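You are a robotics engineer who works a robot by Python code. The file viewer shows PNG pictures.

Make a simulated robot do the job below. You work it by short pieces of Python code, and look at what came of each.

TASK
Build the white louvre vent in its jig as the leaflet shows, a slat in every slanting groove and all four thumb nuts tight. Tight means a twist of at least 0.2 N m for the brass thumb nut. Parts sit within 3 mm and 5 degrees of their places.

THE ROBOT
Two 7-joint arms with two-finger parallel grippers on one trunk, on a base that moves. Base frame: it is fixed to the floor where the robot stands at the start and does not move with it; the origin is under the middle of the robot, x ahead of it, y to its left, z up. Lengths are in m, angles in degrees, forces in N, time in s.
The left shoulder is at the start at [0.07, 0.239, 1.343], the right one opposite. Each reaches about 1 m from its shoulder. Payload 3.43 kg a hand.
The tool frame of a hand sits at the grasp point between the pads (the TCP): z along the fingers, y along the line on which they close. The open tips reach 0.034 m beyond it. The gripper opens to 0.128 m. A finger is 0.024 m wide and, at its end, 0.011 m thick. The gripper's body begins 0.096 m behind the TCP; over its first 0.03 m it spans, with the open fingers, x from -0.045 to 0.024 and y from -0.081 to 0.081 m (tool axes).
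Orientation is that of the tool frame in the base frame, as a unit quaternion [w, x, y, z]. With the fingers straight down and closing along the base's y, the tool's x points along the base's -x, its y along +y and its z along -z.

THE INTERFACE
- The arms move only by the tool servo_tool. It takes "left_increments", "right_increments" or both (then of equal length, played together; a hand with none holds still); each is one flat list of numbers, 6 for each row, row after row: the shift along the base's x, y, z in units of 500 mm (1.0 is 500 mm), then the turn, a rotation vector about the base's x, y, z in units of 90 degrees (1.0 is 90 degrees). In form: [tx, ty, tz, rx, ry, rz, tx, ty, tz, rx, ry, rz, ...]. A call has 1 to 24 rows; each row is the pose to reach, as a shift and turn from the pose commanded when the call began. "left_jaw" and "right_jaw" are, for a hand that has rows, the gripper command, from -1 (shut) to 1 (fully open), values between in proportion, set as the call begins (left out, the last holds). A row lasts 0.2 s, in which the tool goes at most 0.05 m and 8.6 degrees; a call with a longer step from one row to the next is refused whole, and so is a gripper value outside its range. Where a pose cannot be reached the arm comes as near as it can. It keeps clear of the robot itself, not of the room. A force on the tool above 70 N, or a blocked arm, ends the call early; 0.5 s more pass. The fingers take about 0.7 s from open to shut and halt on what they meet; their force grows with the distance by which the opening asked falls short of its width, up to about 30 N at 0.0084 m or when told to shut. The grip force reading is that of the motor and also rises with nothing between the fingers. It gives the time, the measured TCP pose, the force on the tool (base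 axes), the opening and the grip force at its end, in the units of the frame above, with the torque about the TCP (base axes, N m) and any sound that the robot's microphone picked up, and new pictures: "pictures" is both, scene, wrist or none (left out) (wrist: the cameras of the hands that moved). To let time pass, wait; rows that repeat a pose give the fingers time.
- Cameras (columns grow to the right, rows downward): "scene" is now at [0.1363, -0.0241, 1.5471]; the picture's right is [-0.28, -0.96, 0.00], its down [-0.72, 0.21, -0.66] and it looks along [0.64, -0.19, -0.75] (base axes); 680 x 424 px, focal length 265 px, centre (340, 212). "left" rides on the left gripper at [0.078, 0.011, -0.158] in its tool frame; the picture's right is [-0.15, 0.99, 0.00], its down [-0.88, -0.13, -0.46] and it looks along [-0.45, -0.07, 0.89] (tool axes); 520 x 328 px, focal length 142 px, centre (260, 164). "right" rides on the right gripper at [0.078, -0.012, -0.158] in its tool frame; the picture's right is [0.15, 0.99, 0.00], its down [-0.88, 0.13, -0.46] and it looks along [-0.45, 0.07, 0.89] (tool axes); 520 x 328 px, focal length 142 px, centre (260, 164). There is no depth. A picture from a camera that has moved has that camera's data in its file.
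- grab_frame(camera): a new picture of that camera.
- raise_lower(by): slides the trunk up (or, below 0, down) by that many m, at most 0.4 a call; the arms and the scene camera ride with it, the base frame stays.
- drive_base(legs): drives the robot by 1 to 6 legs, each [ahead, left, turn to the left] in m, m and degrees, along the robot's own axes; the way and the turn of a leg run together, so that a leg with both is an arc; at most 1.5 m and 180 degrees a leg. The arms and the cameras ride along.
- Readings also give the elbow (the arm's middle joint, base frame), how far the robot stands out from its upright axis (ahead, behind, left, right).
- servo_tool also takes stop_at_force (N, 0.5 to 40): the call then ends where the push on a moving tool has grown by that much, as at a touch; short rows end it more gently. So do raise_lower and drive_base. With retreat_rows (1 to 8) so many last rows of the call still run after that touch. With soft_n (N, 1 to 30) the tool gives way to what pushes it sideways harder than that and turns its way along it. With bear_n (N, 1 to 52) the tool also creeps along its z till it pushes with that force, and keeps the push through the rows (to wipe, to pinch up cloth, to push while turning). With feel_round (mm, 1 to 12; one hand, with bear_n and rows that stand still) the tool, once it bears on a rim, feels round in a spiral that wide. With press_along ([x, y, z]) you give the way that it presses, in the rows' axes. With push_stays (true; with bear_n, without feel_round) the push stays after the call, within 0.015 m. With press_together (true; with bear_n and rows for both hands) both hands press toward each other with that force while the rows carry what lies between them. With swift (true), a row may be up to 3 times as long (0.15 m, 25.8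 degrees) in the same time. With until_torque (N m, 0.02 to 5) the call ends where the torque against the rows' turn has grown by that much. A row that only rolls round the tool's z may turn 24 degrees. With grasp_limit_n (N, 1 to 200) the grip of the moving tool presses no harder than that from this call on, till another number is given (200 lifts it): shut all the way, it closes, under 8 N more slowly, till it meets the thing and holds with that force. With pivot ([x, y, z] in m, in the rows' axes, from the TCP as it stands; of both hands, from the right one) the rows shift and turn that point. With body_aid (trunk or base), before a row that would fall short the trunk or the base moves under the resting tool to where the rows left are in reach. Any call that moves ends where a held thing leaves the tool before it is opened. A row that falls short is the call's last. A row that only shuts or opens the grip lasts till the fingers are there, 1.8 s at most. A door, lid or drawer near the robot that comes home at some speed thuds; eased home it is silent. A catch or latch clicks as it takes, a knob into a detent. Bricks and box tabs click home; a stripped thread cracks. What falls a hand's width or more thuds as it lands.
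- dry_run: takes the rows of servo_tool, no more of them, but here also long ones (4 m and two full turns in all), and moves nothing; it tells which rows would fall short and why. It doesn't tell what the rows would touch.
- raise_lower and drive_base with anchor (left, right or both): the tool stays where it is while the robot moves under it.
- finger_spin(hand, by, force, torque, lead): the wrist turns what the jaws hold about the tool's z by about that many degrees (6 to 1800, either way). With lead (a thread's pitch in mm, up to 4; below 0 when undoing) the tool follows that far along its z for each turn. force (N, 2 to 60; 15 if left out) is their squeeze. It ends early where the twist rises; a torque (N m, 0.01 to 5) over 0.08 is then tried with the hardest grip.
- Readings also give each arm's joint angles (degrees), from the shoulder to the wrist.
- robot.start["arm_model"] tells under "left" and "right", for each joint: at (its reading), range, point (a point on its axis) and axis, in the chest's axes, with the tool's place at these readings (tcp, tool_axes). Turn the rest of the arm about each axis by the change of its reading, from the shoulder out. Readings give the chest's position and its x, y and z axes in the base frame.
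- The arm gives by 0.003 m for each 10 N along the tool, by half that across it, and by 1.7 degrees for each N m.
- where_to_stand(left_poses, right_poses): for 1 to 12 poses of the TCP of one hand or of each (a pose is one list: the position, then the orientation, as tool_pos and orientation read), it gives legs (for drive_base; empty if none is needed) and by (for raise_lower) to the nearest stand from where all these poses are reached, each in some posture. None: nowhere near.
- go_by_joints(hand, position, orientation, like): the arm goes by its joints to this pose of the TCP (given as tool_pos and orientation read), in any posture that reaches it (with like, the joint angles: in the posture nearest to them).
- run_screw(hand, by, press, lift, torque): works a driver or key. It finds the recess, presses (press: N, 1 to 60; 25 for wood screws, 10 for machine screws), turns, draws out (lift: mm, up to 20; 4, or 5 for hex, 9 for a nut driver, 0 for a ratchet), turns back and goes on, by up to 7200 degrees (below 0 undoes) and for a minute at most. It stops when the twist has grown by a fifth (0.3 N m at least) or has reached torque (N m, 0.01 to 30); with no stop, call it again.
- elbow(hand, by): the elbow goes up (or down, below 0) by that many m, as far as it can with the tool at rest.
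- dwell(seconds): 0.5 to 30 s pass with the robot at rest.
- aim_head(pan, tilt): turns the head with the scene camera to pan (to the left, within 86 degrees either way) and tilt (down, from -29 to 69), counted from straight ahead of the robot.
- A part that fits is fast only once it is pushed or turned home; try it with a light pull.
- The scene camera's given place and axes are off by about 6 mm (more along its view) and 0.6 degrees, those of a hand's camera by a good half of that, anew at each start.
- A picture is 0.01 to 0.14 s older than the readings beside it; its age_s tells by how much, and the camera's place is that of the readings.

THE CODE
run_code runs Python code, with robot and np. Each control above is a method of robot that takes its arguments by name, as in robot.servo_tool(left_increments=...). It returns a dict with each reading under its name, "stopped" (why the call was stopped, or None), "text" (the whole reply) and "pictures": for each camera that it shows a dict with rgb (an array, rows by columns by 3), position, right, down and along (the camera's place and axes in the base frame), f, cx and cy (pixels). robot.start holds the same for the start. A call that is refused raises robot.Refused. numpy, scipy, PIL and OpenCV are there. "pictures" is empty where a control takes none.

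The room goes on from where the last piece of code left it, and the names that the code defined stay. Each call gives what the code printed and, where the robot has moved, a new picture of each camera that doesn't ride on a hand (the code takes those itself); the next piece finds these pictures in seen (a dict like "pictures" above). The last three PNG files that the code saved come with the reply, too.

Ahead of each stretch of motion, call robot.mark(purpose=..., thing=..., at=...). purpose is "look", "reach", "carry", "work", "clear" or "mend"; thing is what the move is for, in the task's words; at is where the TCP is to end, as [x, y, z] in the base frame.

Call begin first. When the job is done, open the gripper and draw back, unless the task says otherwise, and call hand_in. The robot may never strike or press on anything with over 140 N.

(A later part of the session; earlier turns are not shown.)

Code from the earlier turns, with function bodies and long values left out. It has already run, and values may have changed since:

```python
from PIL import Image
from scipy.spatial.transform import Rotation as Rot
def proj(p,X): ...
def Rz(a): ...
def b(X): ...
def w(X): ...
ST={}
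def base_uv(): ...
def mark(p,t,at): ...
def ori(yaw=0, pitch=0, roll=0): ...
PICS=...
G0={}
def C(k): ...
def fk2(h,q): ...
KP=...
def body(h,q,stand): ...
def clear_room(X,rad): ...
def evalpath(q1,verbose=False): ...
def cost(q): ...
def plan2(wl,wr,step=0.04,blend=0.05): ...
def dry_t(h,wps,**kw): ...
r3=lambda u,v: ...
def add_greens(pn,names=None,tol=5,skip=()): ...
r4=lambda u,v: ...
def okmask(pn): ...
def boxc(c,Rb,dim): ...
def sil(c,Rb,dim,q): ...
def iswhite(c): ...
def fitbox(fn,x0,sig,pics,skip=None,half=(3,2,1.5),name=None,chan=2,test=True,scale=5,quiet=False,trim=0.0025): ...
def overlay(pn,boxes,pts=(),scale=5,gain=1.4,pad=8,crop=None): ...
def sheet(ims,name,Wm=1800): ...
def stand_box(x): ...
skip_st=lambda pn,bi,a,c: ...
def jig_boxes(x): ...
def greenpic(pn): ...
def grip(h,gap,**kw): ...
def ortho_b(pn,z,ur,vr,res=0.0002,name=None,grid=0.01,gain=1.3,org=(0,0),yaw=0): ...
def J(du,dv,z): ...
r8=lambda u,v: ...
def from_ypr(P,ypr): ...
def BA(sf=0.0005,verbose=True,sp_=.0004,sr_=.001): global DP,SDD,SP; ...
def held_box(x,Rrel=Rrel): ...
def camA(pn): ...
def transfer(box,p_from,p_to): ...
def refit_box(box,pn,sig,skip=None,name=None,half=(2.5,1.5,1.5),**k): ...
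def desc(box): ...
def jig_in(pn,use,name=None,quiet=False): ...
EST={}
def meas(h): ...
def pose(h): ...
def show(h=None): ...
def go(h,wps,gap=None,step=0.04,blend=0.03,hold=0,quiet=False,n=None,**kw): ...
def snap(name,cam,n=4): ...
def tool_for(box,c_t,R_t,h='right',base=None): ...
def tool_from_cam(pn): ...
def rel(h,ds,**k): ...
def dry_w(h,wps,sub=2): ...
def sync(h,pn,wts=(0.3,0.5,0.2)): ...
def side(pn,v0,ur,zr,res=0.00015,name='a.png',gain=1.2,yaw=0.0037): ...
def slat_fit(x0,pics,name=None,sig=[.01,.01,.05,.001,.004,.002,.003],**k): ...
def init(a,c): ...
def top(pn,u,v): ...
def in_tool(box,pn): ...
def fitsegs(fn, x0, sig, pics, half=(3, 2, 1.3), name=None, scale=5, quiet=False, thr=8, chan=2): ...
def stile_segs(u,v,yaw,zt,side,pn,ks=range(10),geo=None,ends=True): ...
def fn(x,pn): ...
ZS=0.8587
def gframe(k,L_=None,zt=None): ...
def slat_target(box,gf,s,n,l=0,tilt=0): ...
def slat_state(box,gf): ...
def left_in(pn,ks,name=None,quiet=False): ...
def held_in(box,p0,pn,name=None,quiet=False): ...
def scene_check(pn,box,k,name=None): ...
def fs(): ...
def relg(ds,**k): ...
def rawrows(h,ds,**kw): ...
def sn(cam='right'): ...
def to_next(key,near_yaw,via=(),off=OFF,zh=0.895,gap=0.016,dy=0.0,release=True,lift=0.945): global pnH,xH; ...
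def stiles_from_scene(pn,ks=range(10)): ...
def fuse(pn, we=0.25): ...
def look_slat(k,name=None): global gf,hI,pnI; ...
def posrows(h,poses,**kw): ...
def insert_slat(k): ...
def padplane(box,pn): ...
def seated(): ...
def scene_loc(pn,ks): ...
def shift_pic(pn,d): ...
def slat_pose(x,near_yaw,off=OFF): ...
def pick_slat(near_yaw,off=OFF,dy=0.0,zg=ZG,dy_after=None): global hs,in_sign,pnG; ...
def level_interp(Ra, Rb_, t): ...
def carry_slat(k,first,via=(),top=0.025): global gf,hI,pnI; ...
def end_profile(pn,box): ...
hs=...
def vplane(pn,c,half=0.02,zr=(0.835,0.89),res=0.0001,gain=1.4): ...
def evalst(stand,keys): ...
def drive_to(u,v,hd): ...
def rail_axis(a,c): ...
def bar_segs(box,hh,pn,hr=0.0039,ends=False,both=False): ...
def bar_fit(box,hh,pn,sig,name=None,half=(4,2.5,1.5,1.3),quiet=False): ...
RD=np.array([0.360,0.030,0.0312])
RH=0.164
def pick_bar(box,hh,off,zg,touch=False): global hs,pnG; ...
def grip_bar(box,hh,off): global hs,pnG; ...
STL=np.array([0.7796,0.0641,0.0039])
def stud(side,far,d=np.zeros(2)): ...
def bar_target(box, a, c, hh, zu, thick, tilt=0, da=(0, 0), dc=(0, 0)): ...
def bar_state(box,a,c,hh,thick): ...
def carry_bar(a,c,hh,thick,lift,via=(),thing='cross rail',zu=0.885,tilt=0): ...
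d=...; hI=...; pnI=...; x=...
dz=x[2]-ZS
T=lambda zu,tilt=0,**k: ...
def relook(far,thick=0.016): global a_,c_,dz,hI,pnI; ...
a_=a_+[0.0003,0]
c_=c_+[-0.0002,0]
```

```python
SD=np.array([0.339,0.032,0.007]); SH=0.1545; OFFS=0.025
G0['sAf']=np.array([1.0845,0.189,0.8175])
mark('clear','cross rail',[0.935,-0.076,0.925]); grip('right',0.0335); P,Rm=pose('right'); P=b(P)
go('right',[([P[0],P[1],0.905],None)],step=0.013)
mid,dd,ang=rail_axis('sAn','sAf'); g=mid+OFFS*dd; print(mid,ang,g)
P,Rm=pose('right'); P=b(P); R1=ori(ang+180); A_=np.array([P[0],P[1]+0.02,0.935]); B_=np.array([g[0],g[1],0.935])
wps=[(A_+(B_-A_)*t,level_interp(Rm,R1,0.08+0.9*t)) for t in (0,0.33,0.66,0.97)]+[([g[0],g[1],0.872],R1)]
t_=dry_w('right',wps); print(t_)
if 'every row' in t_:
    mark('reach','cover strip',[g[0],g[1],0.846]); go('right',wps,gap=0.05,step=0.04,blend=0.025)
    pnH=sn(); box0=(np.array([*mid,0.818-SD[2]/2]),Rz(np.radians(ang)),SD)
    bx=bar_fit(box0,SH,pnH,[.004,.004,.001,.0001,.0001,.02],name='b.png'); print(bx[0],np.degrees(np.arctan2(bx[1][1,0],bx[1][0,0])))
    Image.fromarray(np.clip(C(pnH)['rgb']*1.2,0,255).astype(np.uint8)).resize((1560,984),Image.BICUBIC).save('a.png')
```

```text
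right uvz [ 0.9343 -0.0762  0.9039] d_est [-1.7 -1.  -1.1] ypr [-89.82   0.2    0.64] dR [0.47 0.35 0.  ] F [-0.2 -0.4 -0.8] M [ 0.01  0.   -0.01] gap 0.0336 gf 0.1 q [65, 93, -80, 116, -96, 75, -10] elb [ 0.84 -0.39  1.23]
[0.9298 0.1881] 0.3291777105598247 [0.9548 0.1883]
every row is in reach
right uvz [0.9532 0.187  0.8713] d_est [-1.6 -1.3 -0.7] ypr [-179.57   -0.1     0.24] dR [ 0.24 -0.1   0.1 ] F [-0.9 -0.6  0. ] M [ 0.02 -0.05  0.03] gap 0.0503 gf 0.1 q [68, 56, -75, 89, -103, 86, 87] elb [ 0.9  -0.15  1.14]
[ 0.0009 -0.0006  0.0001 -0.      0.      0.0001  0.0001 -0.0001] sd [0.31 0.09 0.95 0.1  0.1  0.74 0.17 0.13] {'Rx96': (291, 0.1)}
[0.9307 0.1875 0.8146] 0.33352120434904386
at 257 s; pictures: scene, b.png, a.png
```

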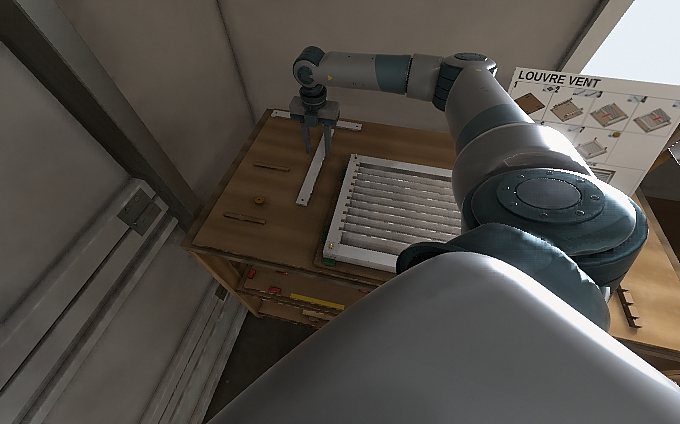

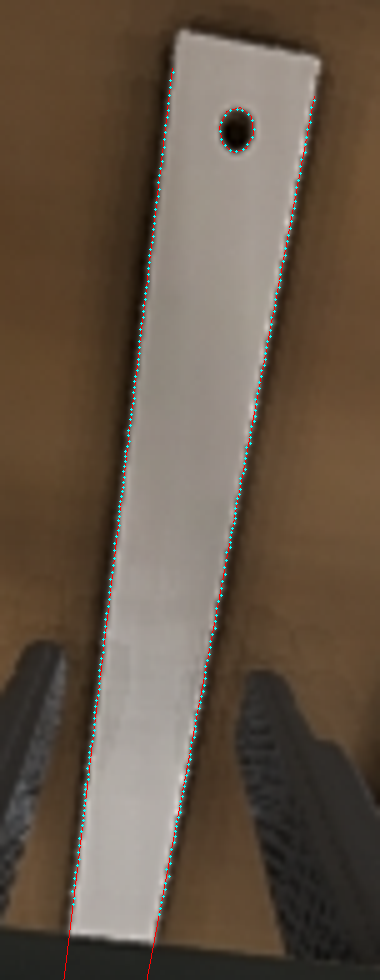

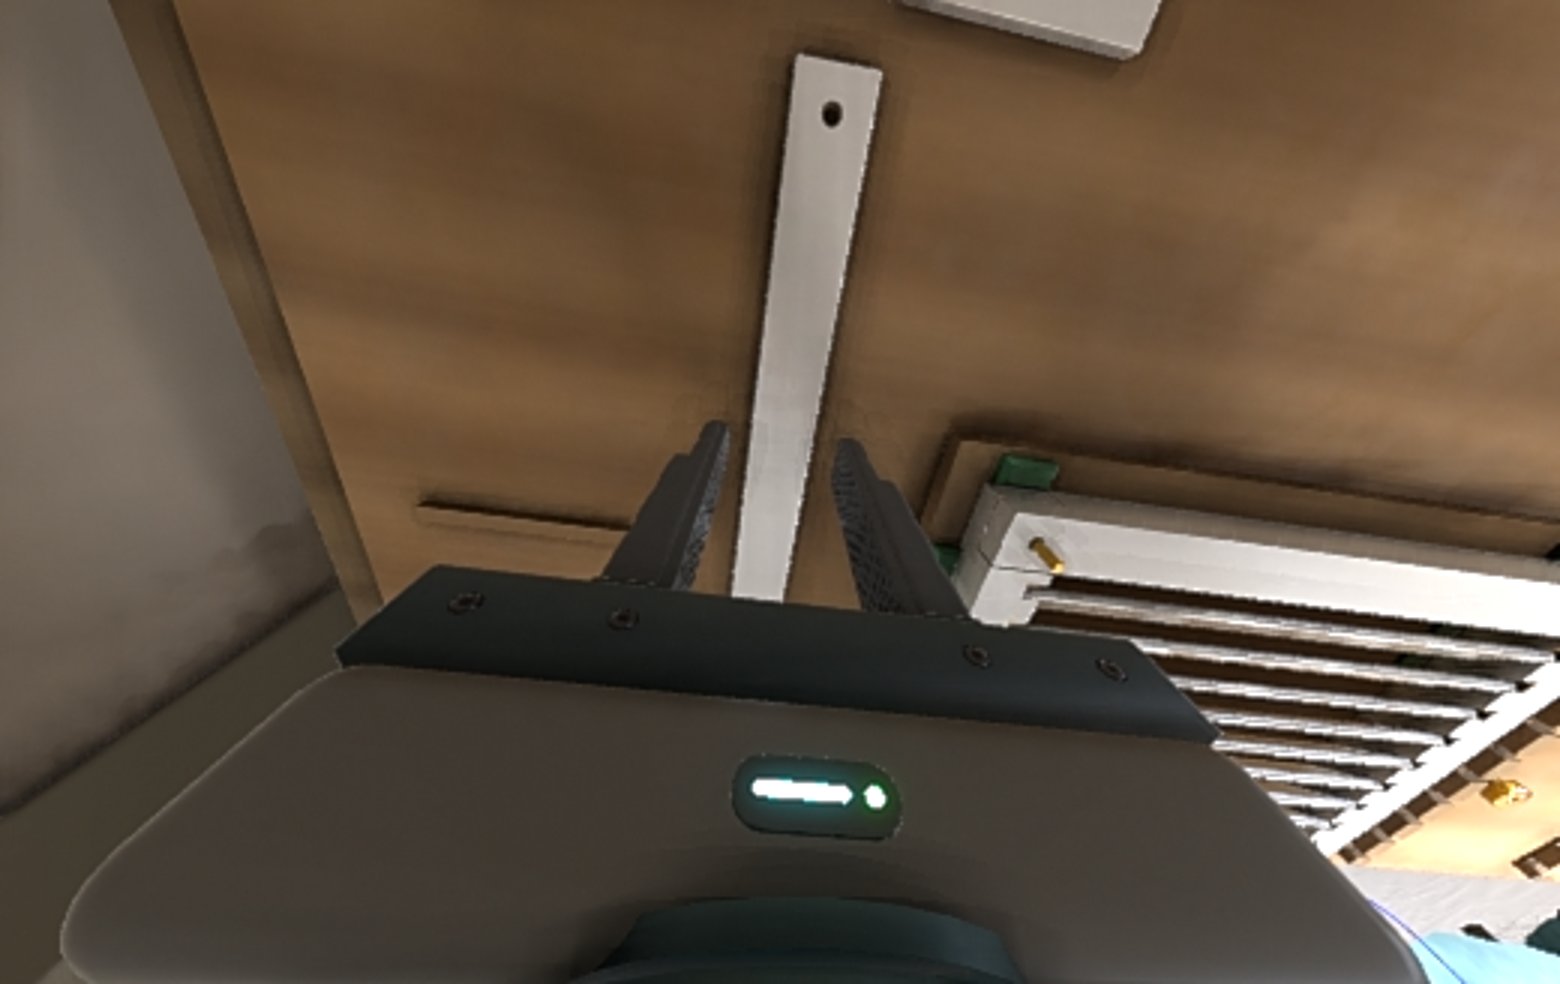

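```python
KP['pR']=([0.8156,-0.264,0.894],KP['pR'][1]); KP['pRh']=([0.8156,-0.264,0.935],KP['pR'][1]); evalst((*base_uv(),ST['chest position'][2]),['pR','pRh']); print(ST['chest position'])
def down_to_table(g,Rm,ztouch=0.845,back=0.0007):
    P0,R0_=pose('right'); P=b(P0); zs=[z for z in np.arange(P[2]-0.006,ztouch+0.004,-0.005)]+list(np.arange(ztouch+0.003,ztouch-0.0045,-0.0015)); 
    poses=[]
    for i,z in enumerate(zs):
        t=min(1,(i+1)/2); poses.append((np.array([P[0]+(g[0]-P[0])*t,P[1]+(g[1]-P[1])*t,z]),Rot.from_rotvec(Rot.from_matrix(Rm@R0_.T).as_rotvec()*t).as_matrix()@R0_))
    poses.append((poses[-1][0]+[0,0,back],Rm))
    return posrows('right',poses,stop_at_force=2.5,retreat_rows=1)
OFFS=0.035
EST['right']=tool_from_cam(pnH); xt=bx[1][:,0]; Rm=ori(np.degrees(np.arctan2(xt[1],xt[0]))+180); g=bx[0]+OFFS*xt+0.0004*b(Rm[:,1])
r=down_to_table(g,Rm); pn=sn(); print(b(tool_from_cam(pn)[0]))
```

```text
(np.float64(0.24716040966893968), np.float64(-0.08013577161469088), np.float64(55.1), 1.2318)
   pR [  43.  120.  -88.  135. -104.   47.   76.]  9 [ 0.73 -0.49  1.37]
   pRh [ 50. 124. -86. 137. -97.  55.  71.]  7 [ 0.69 -0.51  1.37]
[0.2384, -0.1057, 1.2318]
right uvz [0.965  0.1855 0.8473] d_est [-0.7 -1.7  4.6] ypr [-179.46   -0.25   -0.33] dR [-0.33 -0.25  0.21] F [-0.2  0.2 -0.5] M [-0.03  0.02  0.01] gap 0.0503 gf 0.0 q [67, 55, -77, 86, -103, 83, 84] elb [ 0.9  -0.15  1.13]
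['a touch in row 9; it went on from row 10']
[0.9645 0.1864 0.8488]
at 261 s; pictures: scene
```

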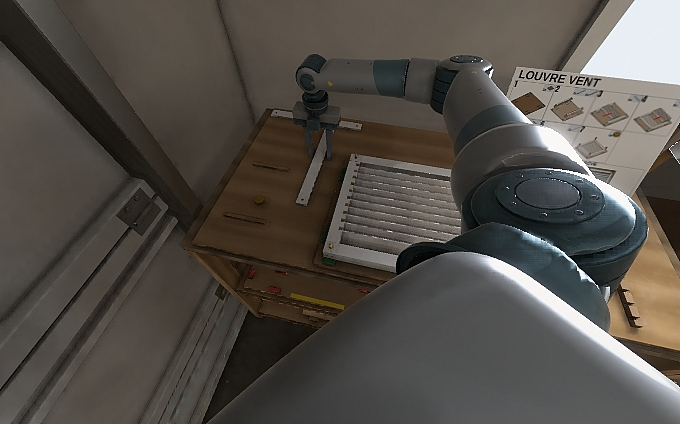

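```python
ok=grip_bar(bx,SH,OFFS)
Image.fromarray(np.clip(C(pnG)['rgb'][90:220,200:330]*1.5,0,255).astype(np.uint8)).resize((1040,1040),Image.BICUBIC).save('a.png')
```

```text
right uvz [0.9655 0.1857 0.8468] d_est [-0.2 -1.6  4.1] ypr [-179.46   -0.14   -0.34] dR [-0.34 -0.13  0.21] F [-0.3 -0.1 -0.4] M [-0.01 -0.04  0.03] gap 0.0313 gf 29.6 q [67, 55, -77, 86, -103, 83, 84] elb [ 0.9  -0.14  1.13]
[-0.0003 -0.0001 -0.      0.      0.     -0.0067 -0.0002 -0.0001] sd [0.17 0.12 0.1  0.1  0.1  1.01 0.1  0.12] {'Rx98': (215, 0.1)}
in tool [-0.0353 -0.0005  0.0312] [ 0.34 -0.13  0.38]
at 262 s; pictures: scene, c.png, a.png
```

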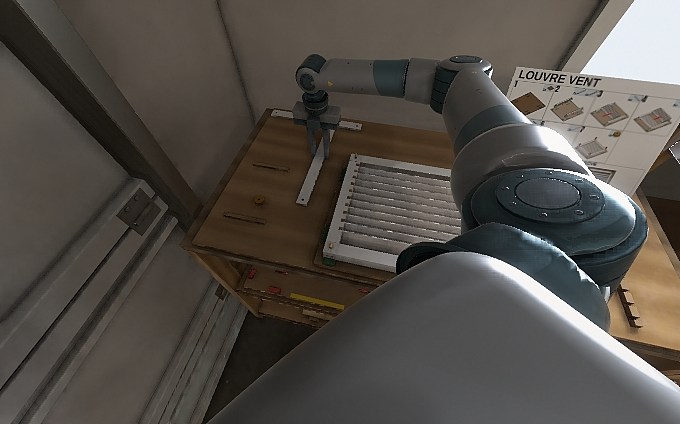

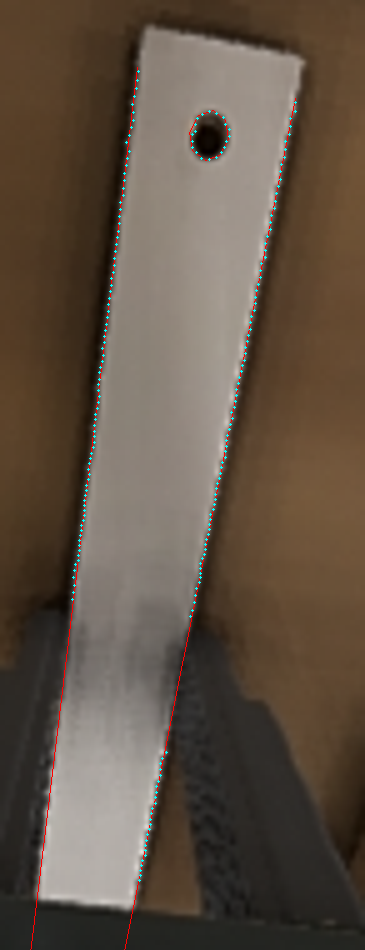

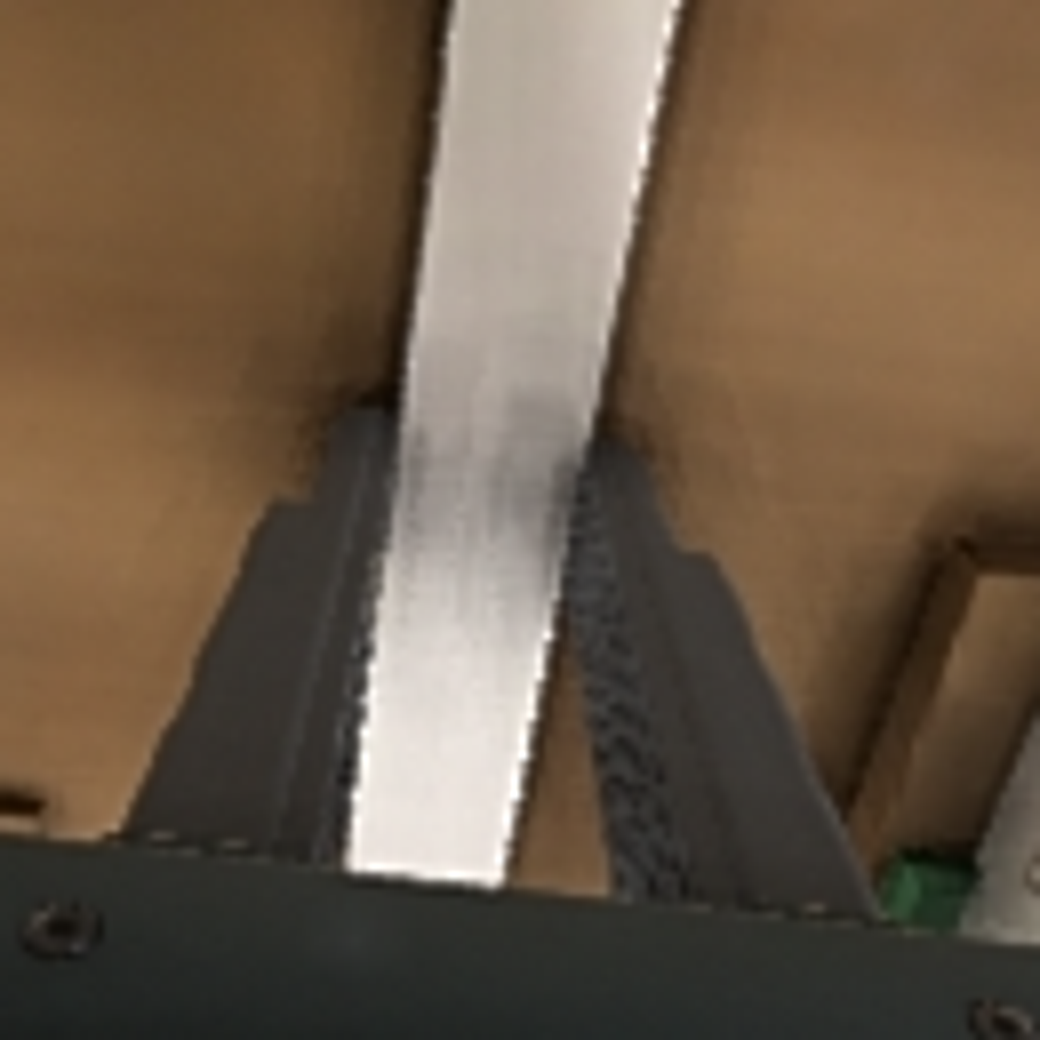

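```python
def refit_hold(box,hh,off):
    global hs
    EST['right']=fuse(pnG,we=0); P,Rm=pose('right'); xt=b(Rm[:,0]); c=b(P)-off*xt-0.0004*b(Rm[:,1]); c[2]=box[0][2]
    hs=bar_fit((c,Rz(np.arctan2(xt[1],xt[0])),box[2]),hh,pnG,[.004,.002,.0001,.0001,.0001,.01],quiet=True); c_,R_=in_tool(hs,pnG)
    print('in tool',c_,np.round(np.degrees(Rot.from_matrix(R_@np.diag(np.sign(np.diag(R_))).T).as_rotvec()),2))
refit_hold(bx,SH,OFFS)
ok=carry_bar(stud('R',1),stud('R',0),SH,0.007,0.936,thing='cover strip',zu=0.885,tilt=0.6)
if ok:
    pnI=sn(); hI=bar_fit(transfer(hs,pnG,pnI),SH,pnI,[.0006,.0004,.0004,.002,.006,.006],name='b.png')
    bar_state(hI,stud('R',1),stud('R',0),SH,0.007)
    Image.fromarray(np.clip(C(pnI)['rgb']*1.2,0,255).astype(np.uint8)).resize((1560,984),Image.BICUBIC).save('c.png')
```

```text
in tool [-0.0351 -0.0004  0.0322] [ 0.34 -0.13  0.41]
right uvz [ 0.8153 -0.2676  0.923 ] d_est [-0.7 -3.4  1. ] ypr [-179.57    0.44   -0.37] dR [-0.03 -0.03 -0.16] F [0.4 0.2 0. ] M [ 0.05 -0.06 -0.01] gap 0.0313 gf 29.4 q [62, 124, -92, 136, -98, 62, 69] elb [ 0.68 -0.53  1.33]
[-0.      0.     -0.      0.      0.0017 -0.0007 -0.      0.    ] sd [0.24 0.12 0.39 2.   5.19 1.15 0.15 0.12] {'Rx99': (215, 0.1)}
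seen hole - stud (mm) [ 0. -1.] z 0.8835 | other [ 0.  -0.4] z 0.8873 roll 0.06 F [0.4 0.2 0. ] M [ 0.05 -0.06 -0.01]
at 266 s; pictures: scene, b.png, c.png
```

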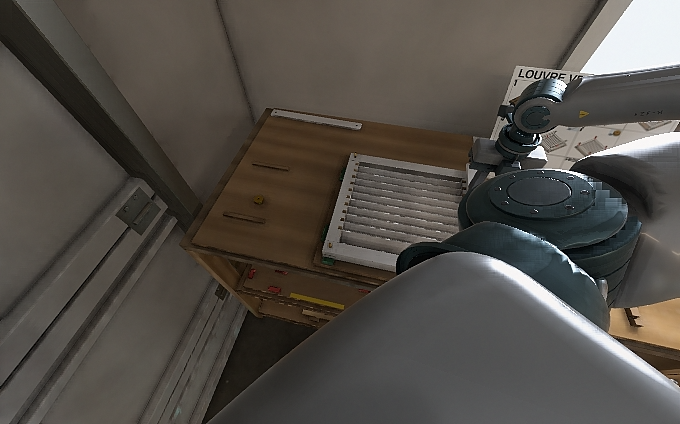

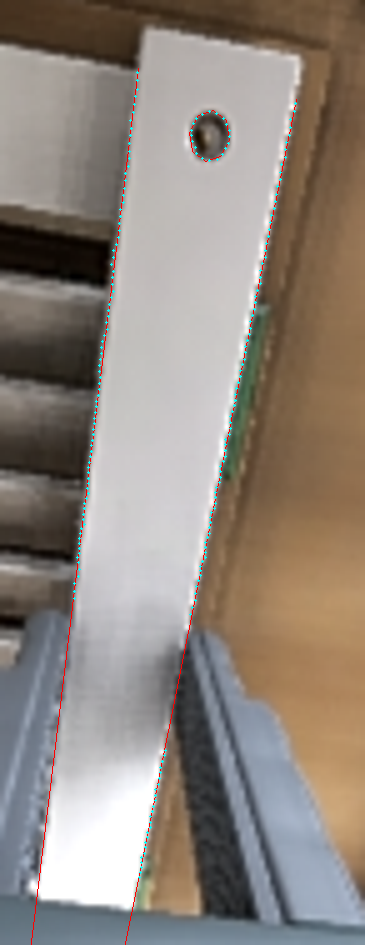

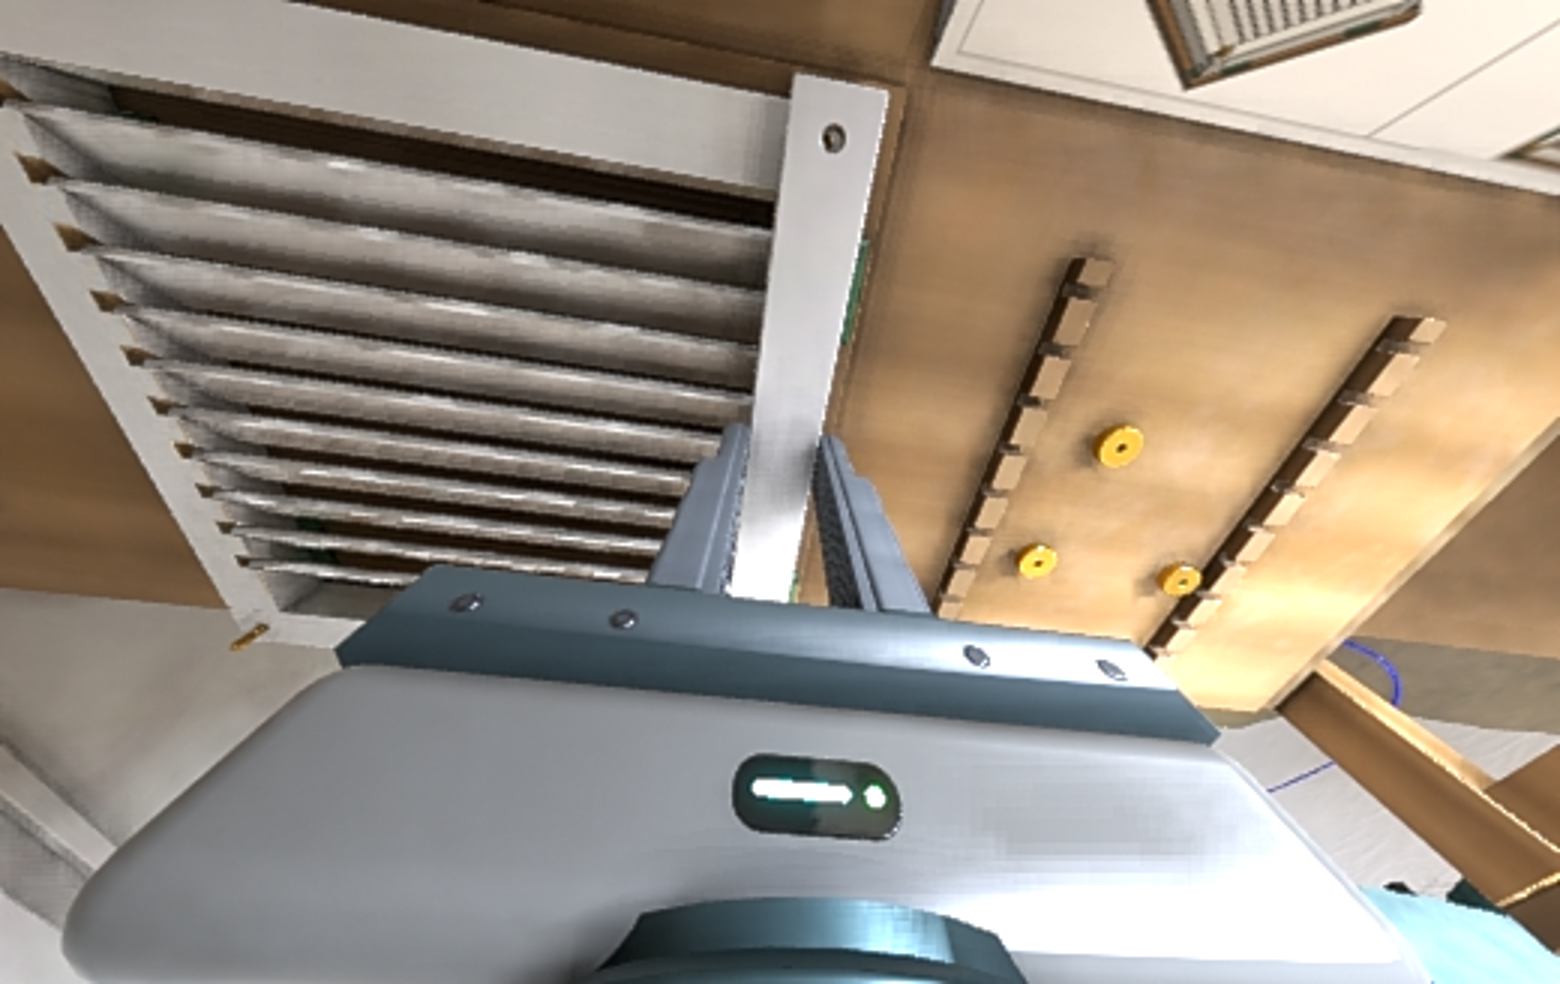

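```python
x=left_in(pnI,range(10),name='a.png'); print(x[:2]-STL[:2],x[2]-ZS)
q=C(pnI); sR=stud('R',1)
pts=[proj(q,w([[*sR,z]]))[0] for z in (0.878,0.87,0.8587)]
farrail=(np.array([*(stud('L',1)+stud('R',1))/2,ZS-RD[2]/2]),Rz(np.pi/2+0.0035),np.array(RD))
im=overlay(pnI,[farrail],pts,scale=14,gain=1.2,crop=(230,10,320,130)); 
sheet([im],'b.png')
print([ (k,PICS[k][1],np.round(b(PICS[k][0]['position']),3)) for k in list(PICS)[-70:] if PICS[k][1]=='right'])
```

```text
[0.7814 0.0641 0.8576 0.0022] sd [0.17 0.61 0.4  0.98] {'Rx99': (208, 0.1)}
[0.0018 0.    ] -0.001115597503750343
[('R21', 'right', array([ 0.797, -0.006,  0.992])), ('Rx31', 'right', array([ 0.846, -0.663,  1.052])), ('Rx33', 'right', array([ 0.844, -0.66 ,  1.024])), ('Rx34', 'right', array([ 0.856, -0.007,  1.03 ])), ('Rx35', 'right', array([ 0.856, -0.007,  1.03 ])), ('Rx36', 'right', array([ 0.822, -0.007,  0.994])), ('Rx38', 'right', array([ 0.884, -0.691,  1.053])), ('Rx39', 'right', array([ 0.884, -0.69 ,  1.024])), ('Rx40', 'right', array([ 0.882, -0.008,  1.027])), ('Rx41', 'right', array([ 0.845, -0.009,  0.994])), ('Rx43', 'right', array([ 0.988, -0.733,  1.05 ])), ('Rx44', 'right', array([ 0.989, -0.734,  1.034])), ('Rx45', 'right', array([ 0.911, -0.005,  1.028])), ('Rx47', 'right', array([ 0.871, -0.011,  1.009])), ('Rx49', 'right', array([ 1.129, -0.048,  1.052])), ('Rx50', 'right', array([ 1.133, -0.049,  1.019])), ('Rx51', 'right', array([ 0.928, -0.01 ,  1.028])), ('Rx52', 'right', array([ 0.895, -0.008,  0.99 ])), ('Rx54', 'right', array([0.95 , 0.153, 1.052])), ('Rx55', 'right', array([0.955, 0.15 , 1.025])), ('Rx56', 'right', array([ 0.955, -0.006,  1.028])), ('Rx57', 'right', array([ 0.924, -0.008,  0.992])), ('Rx59', 'right', array([1.02 , 0.238, 1.052])), ('Rx60', 'right', array([1.023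, 0.237, 1.023])), ('Rx61', 'right', array([ 0.979, -0.008,  1.028])), ('Rx62', 'right', array([ 0.947, -0.006,  0.99 ])), ('Rx64', 'right', array([0.987, 0.268, 1.052])), ('Rx65', 'right', array([0.989, 0.269, 1.025])), ('Rx66', 'right', array([ 1.007, -0.009,  1.026])), ('Rx67', 'right', array([ 0.973, -0.008,  0.992])), ('Rx69', 'right', array([0.604, 0.356, 1.043])), ('Rx70', 'right', array([0.607, 0.355, 1.042])), ('Rx71', 'right', array([0.607, 0.357, 1.025])), ('Rx72', 'right', array([ 1.033, -0.006,  1.028])), ('Rx73', 'right', array([ 1.033, -0.006,  1.028])), ('Rx74', 'right', array([ 0.998, -0.009,  0.993])), ('Rx76', 'right', array([0.623, 0.359, 1.053])), ('Rx77', 'right', array([0.628, 0.358, 1.024])), ('Rx78', 'right', array([ 1.056, -0.008,  1.028])), ('Rx79', 'right', array([ 1.022, -0.007,  0.992])), ('Rx83', 'right', array([ 0.87 , -0.519,  1.054])), ('Rx85', 'right', array([ 0.873, -0.519,  1.018])), ('Rx86', 'right', array([0.612, 0.008, 1.077])), ('Rx88', 'right', array([0.615, 0.004, 1.057])), ('Rx89', 'right', array([0.613, 0.004, 1.035])), ('Rx90', 'right', array([0.948, 0.422, 1.063])), ('Rx91', 'right', array([0.946, 0.422, 1.021])), ('Rx92', 'right', array([0.923, 0.007, 1.082])), ('Rx93', 'right', array([0.923, 0.005, 1.07 ])), ('Rx94', 'right', array([0.924, 0.004, 1.059])), ('Rx95', 'right', array([0.923, 0.002, 1.038])), ('Rx96', 'right', array([1.03, 0.2 , 1.03])), ('Rx97', 'right', array([1.042, 0.2  , 1.007])), ('Rx98', 'right', array([1.043, 0.2  , 1.005])), ('Rx99', 'right', array([ 0.895, -0.252,  1.078]))]
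at 266 s; pictures: a.png, b.png
```

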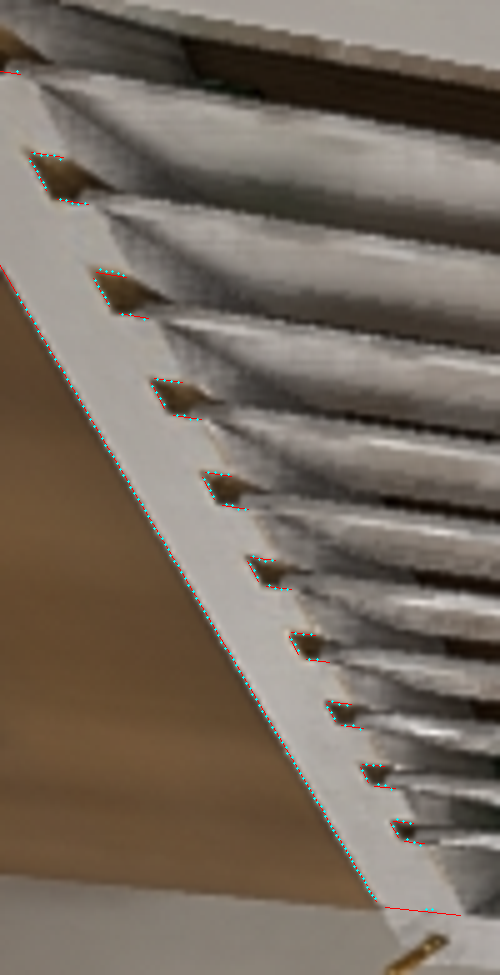

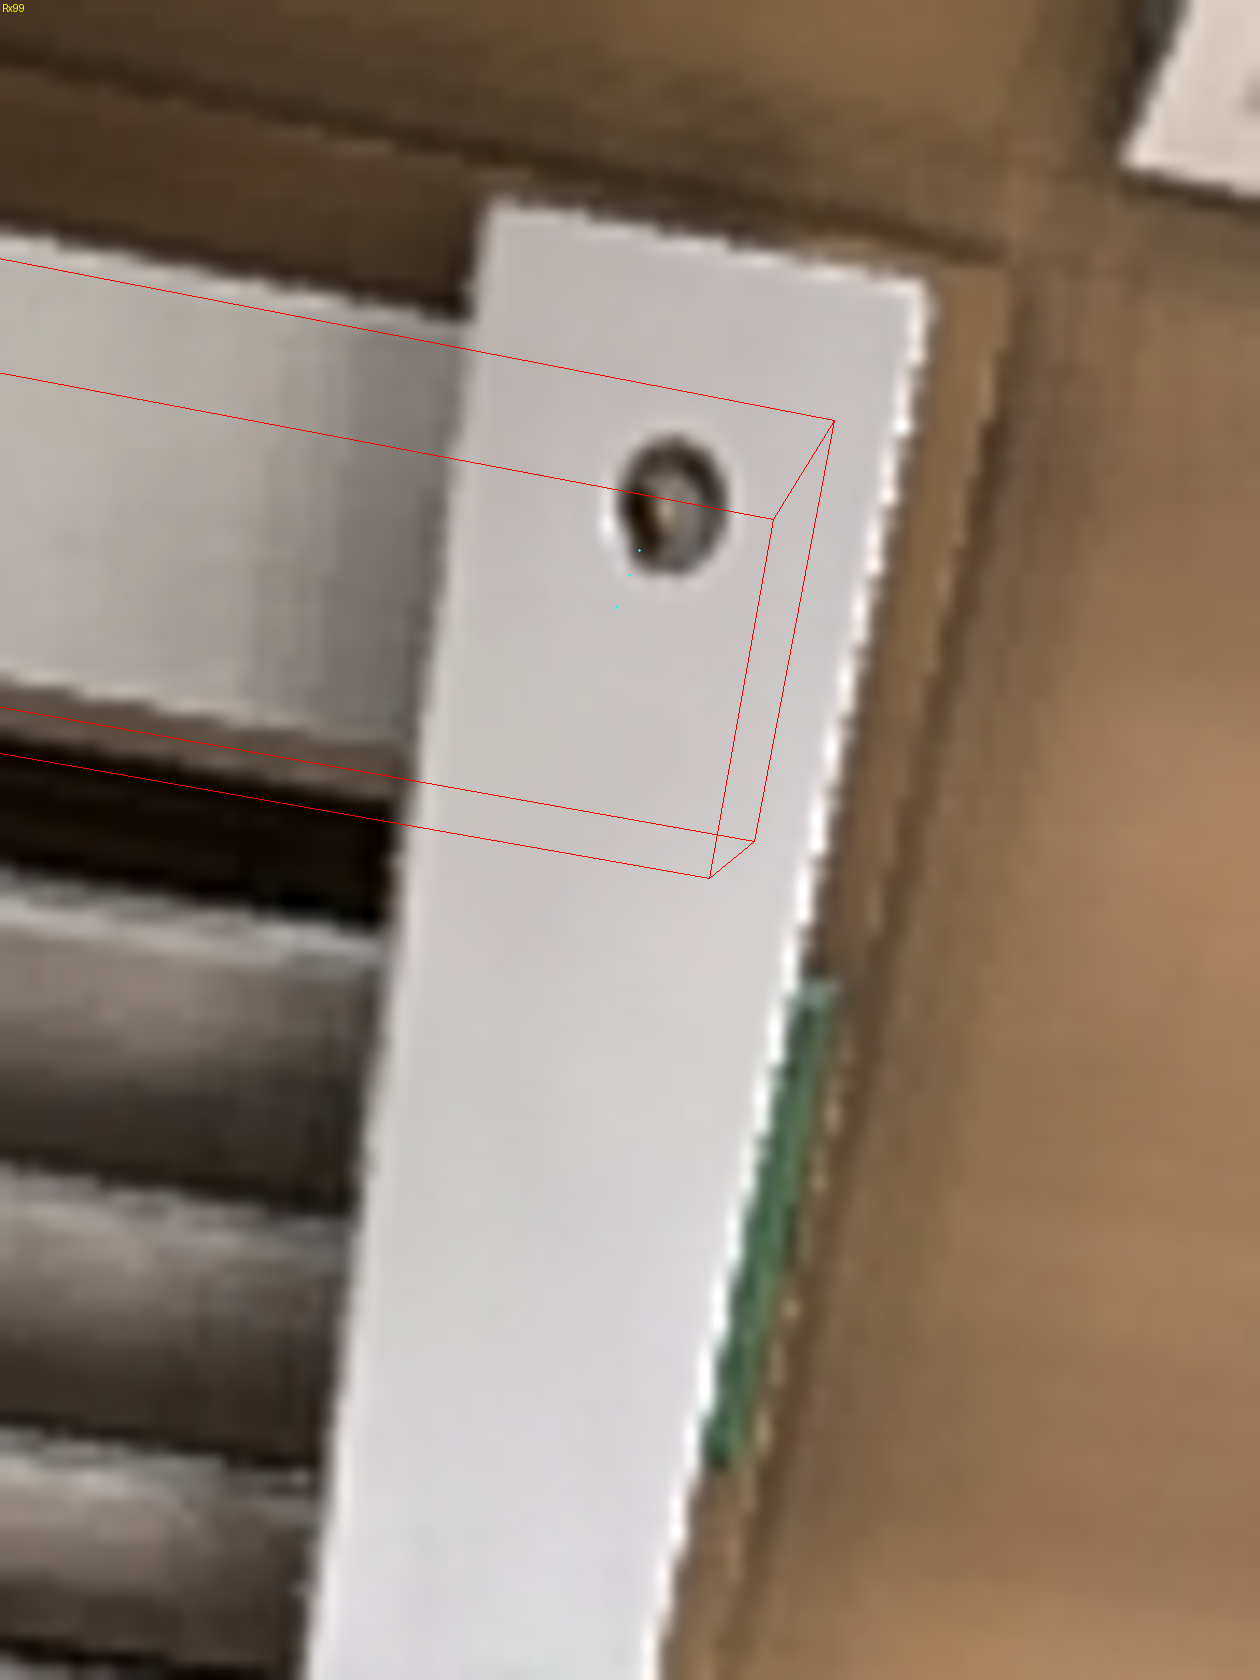

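```python
EST['right']=tool_from_cam(pnI); d=np.array([0.002,0.0003]); a_,c_=stud('R',1,d),stud('R',0,d)+[0,0.0002]; dz=-0.0003
T=lambda zu,tilt=0,**k: bar_target(hI,a_,c_,SH,zu+dz,0.007,tilt,**k)
r=posrows('right',[T(0.881,0.6),T(0.879,0.6),T(0.877,0.6),T(0.875,0.6),T(0.873,0.4),T(0.871,0.1),T(0.868)],stop_at_force=3)
pn=sn(); hJ=bar_fit(transfer(hI,pnI,pn),SH,pn,[.0006,.0004,.002,.002,.02,.006],name='b.png')
bar_state(hJ,a_,c_,SH,0.007)
Image.fromarray(np.clip(C(pn)['rgb'][10:130,230:320]*1.2,0,255).astype(np.uint8)).resize((900,1200),Image.BICUBIC).save('a.png')
```

```text
right uvz [ 0.8163 -0.2642  0.9044] d_est [-1.4 -0.2  0.9] ypr [-179.92    0.66   -0.5 ] dR [-0.07  0.92 -0.41] F [ 0.2 -0.8  2.7] M [-0.06  0.35 -0.12] gap 0.0313 gf 29.8 q [62, 122, -95, 135, -100, 60, 70] elb [ 0.69 -0.52  1.32]
[-0.0001 -0.0002  0.0004  0.      0.0248  0.0045  0.      0.0001] sd [0.4  0.17 1.49 2.   9.79 1.42 0.26 0.14] {'Rx100': (217, 0.1)}
seen hole - stud (mm) [-2.   1.8] z 0.864 | other [-1.8  2.6] z 0.8769 roll 0.11 F [ 0.2 -0.8  2.7] M [-0.06  0.35 -0.12]
at 268 s; pictures: scene, b.png, a.png
```

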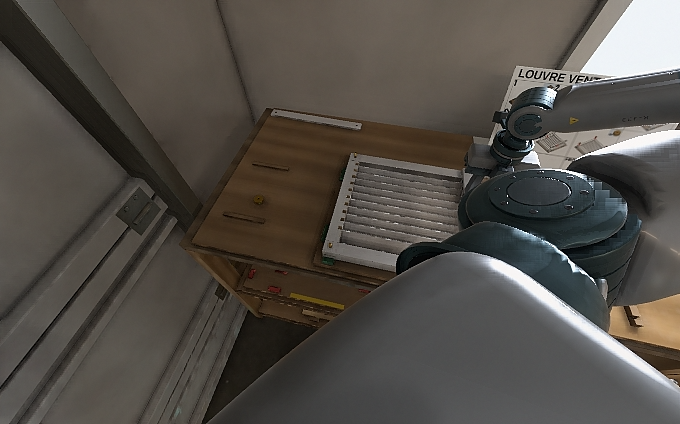

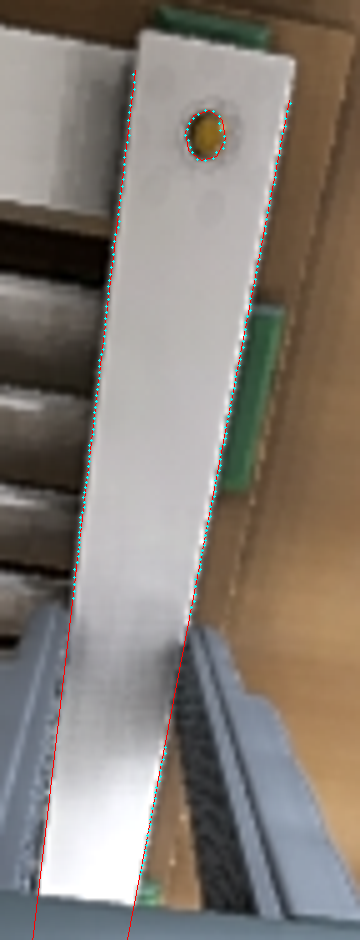

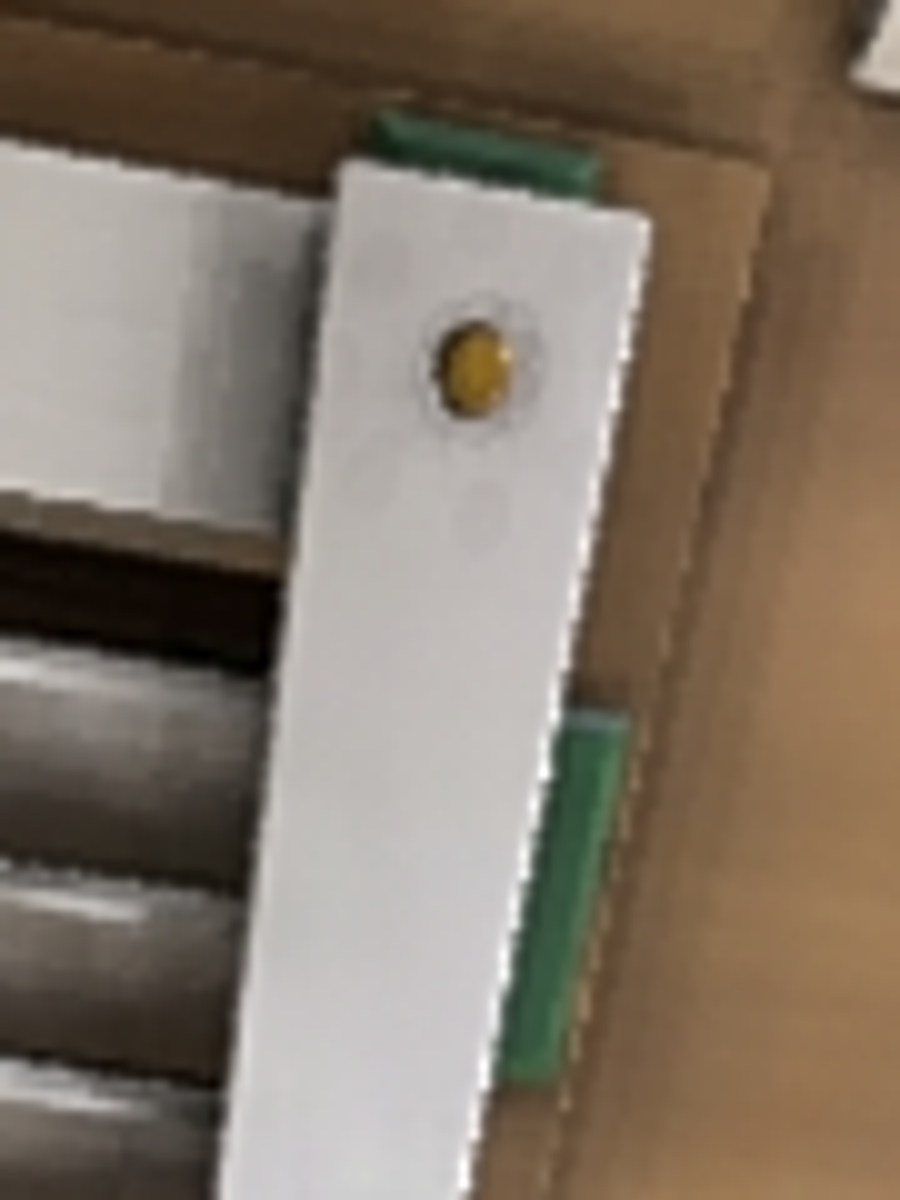

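```python
x=left_in(pn,range(9)); print(x[:2]-STL[:2],x[2]-ZS)
print('strip yaw',np.arctan2(hJ[1][1,0],hJ[1][0,0]),'before',np.arctan2(hI[1][1,0],hI[1][0,0]))
im=ortho_b(pn,0.828,(0.68,1.0),(-0.34,-0.22),res=0.0002,name='a.png')
```

```text
[0.7794 0.0645 0.8593 0.0018] sd [0.26 0.71 0.43 1.12] {'Rx100': (184, 0.1)}
[-0.0002  0.0004] 0.0006104733145515517
strip yaw -0.00015156405949125182 before 0.0014555374081768218
at 268 s; pictures: a.png
```

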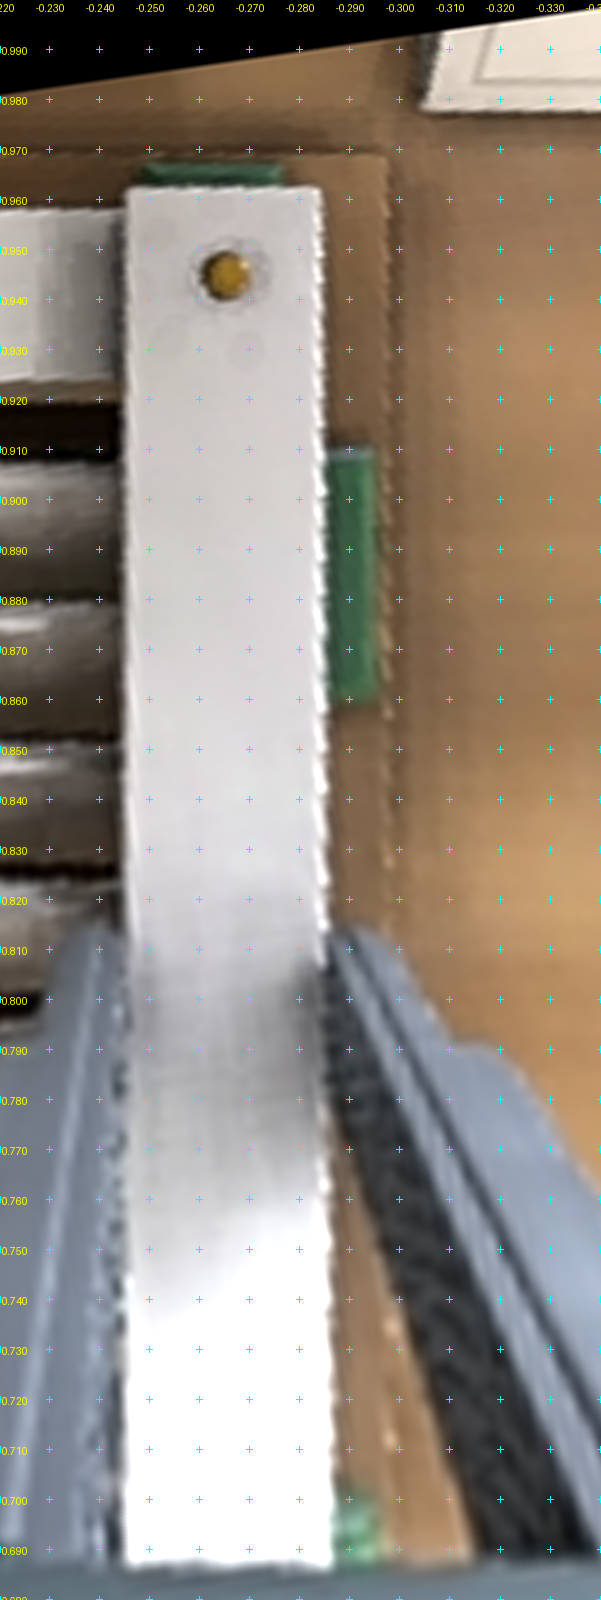

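```python
k=dict(da=(0,-0.0016),dc=(0,-0.0020))
r=posrows('right',[T(0.873,0.4),T(0.875,0.6,**k),T(0.875,0.6,**k),T(0.873,0.3,**k),T(0.871,0.0,**k),T(0.869,-0.3,**k),T(0.867,-0.5,**k)],stop_at_force=3)
pn=sn(); hJ=bar_fit(transfer(hI,pnI,pn),SH,pn,[.0006,.0004,.001,.002,.02,.006],name='b.png')
x=left_in(pn,range(9)); d=x[:2]-STL[:2]; print(d,x[2]-ZS); bar_state(hJ,stud('R',1,d),stud('R',0,d),SH,0.007)
Image.fromarray(np.clip(C(pn)['rgb'][10:130,230:320]*1.2,0,255).astype(np.uint8)).resize((900,1200),Image.BICUBIC).save('a.png')
```

```text
right uvz [ 0.8182 -0.2646  0.9041] d_est [-1.   0.  19.9] ypr [-179.81    0.33   -0.25] dR [ 0.23  1.8  -0.43] F [-1.6 -0.6  0.6] M [ 0.03 -0.12 -0.1 ] gap 0.0313 gf 29.8 q [62, 122, -95, 135, -101, 59, 71] elb [ 0.69 -0.52  1.32]
["stopped in row 1 (right hand): the force on the tool changed by as much as was asked; the commanded pose now lies on the row's line, as far along as the tool got"]
[-0.     -0.0002  0.0001  0.      0.0365  0.0036  0.0001  0.0001] sd [0.38 0.14 0.92 2.   9.29 1.4  0.21 0.13] {'Rx101': (214, 0.11)}
[0.7798 0.0636 0.8585 0.0021] sd [0.23 0.67 0.41 1.11] {'Rx101': (181, 0.1)}
[ 0.0002 -0.0005] -0.00015301625783903372
seen hole - stud (mm) [0.7 1.4] z 0.8613 | other [1.  2.6] z 0.8753 roll 0.11 F [-1.6 -0.6  0.6] M [ 0.03 -0.12 -0.1 ]
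at 269 s; pictures: scene, b.png, a.png
```

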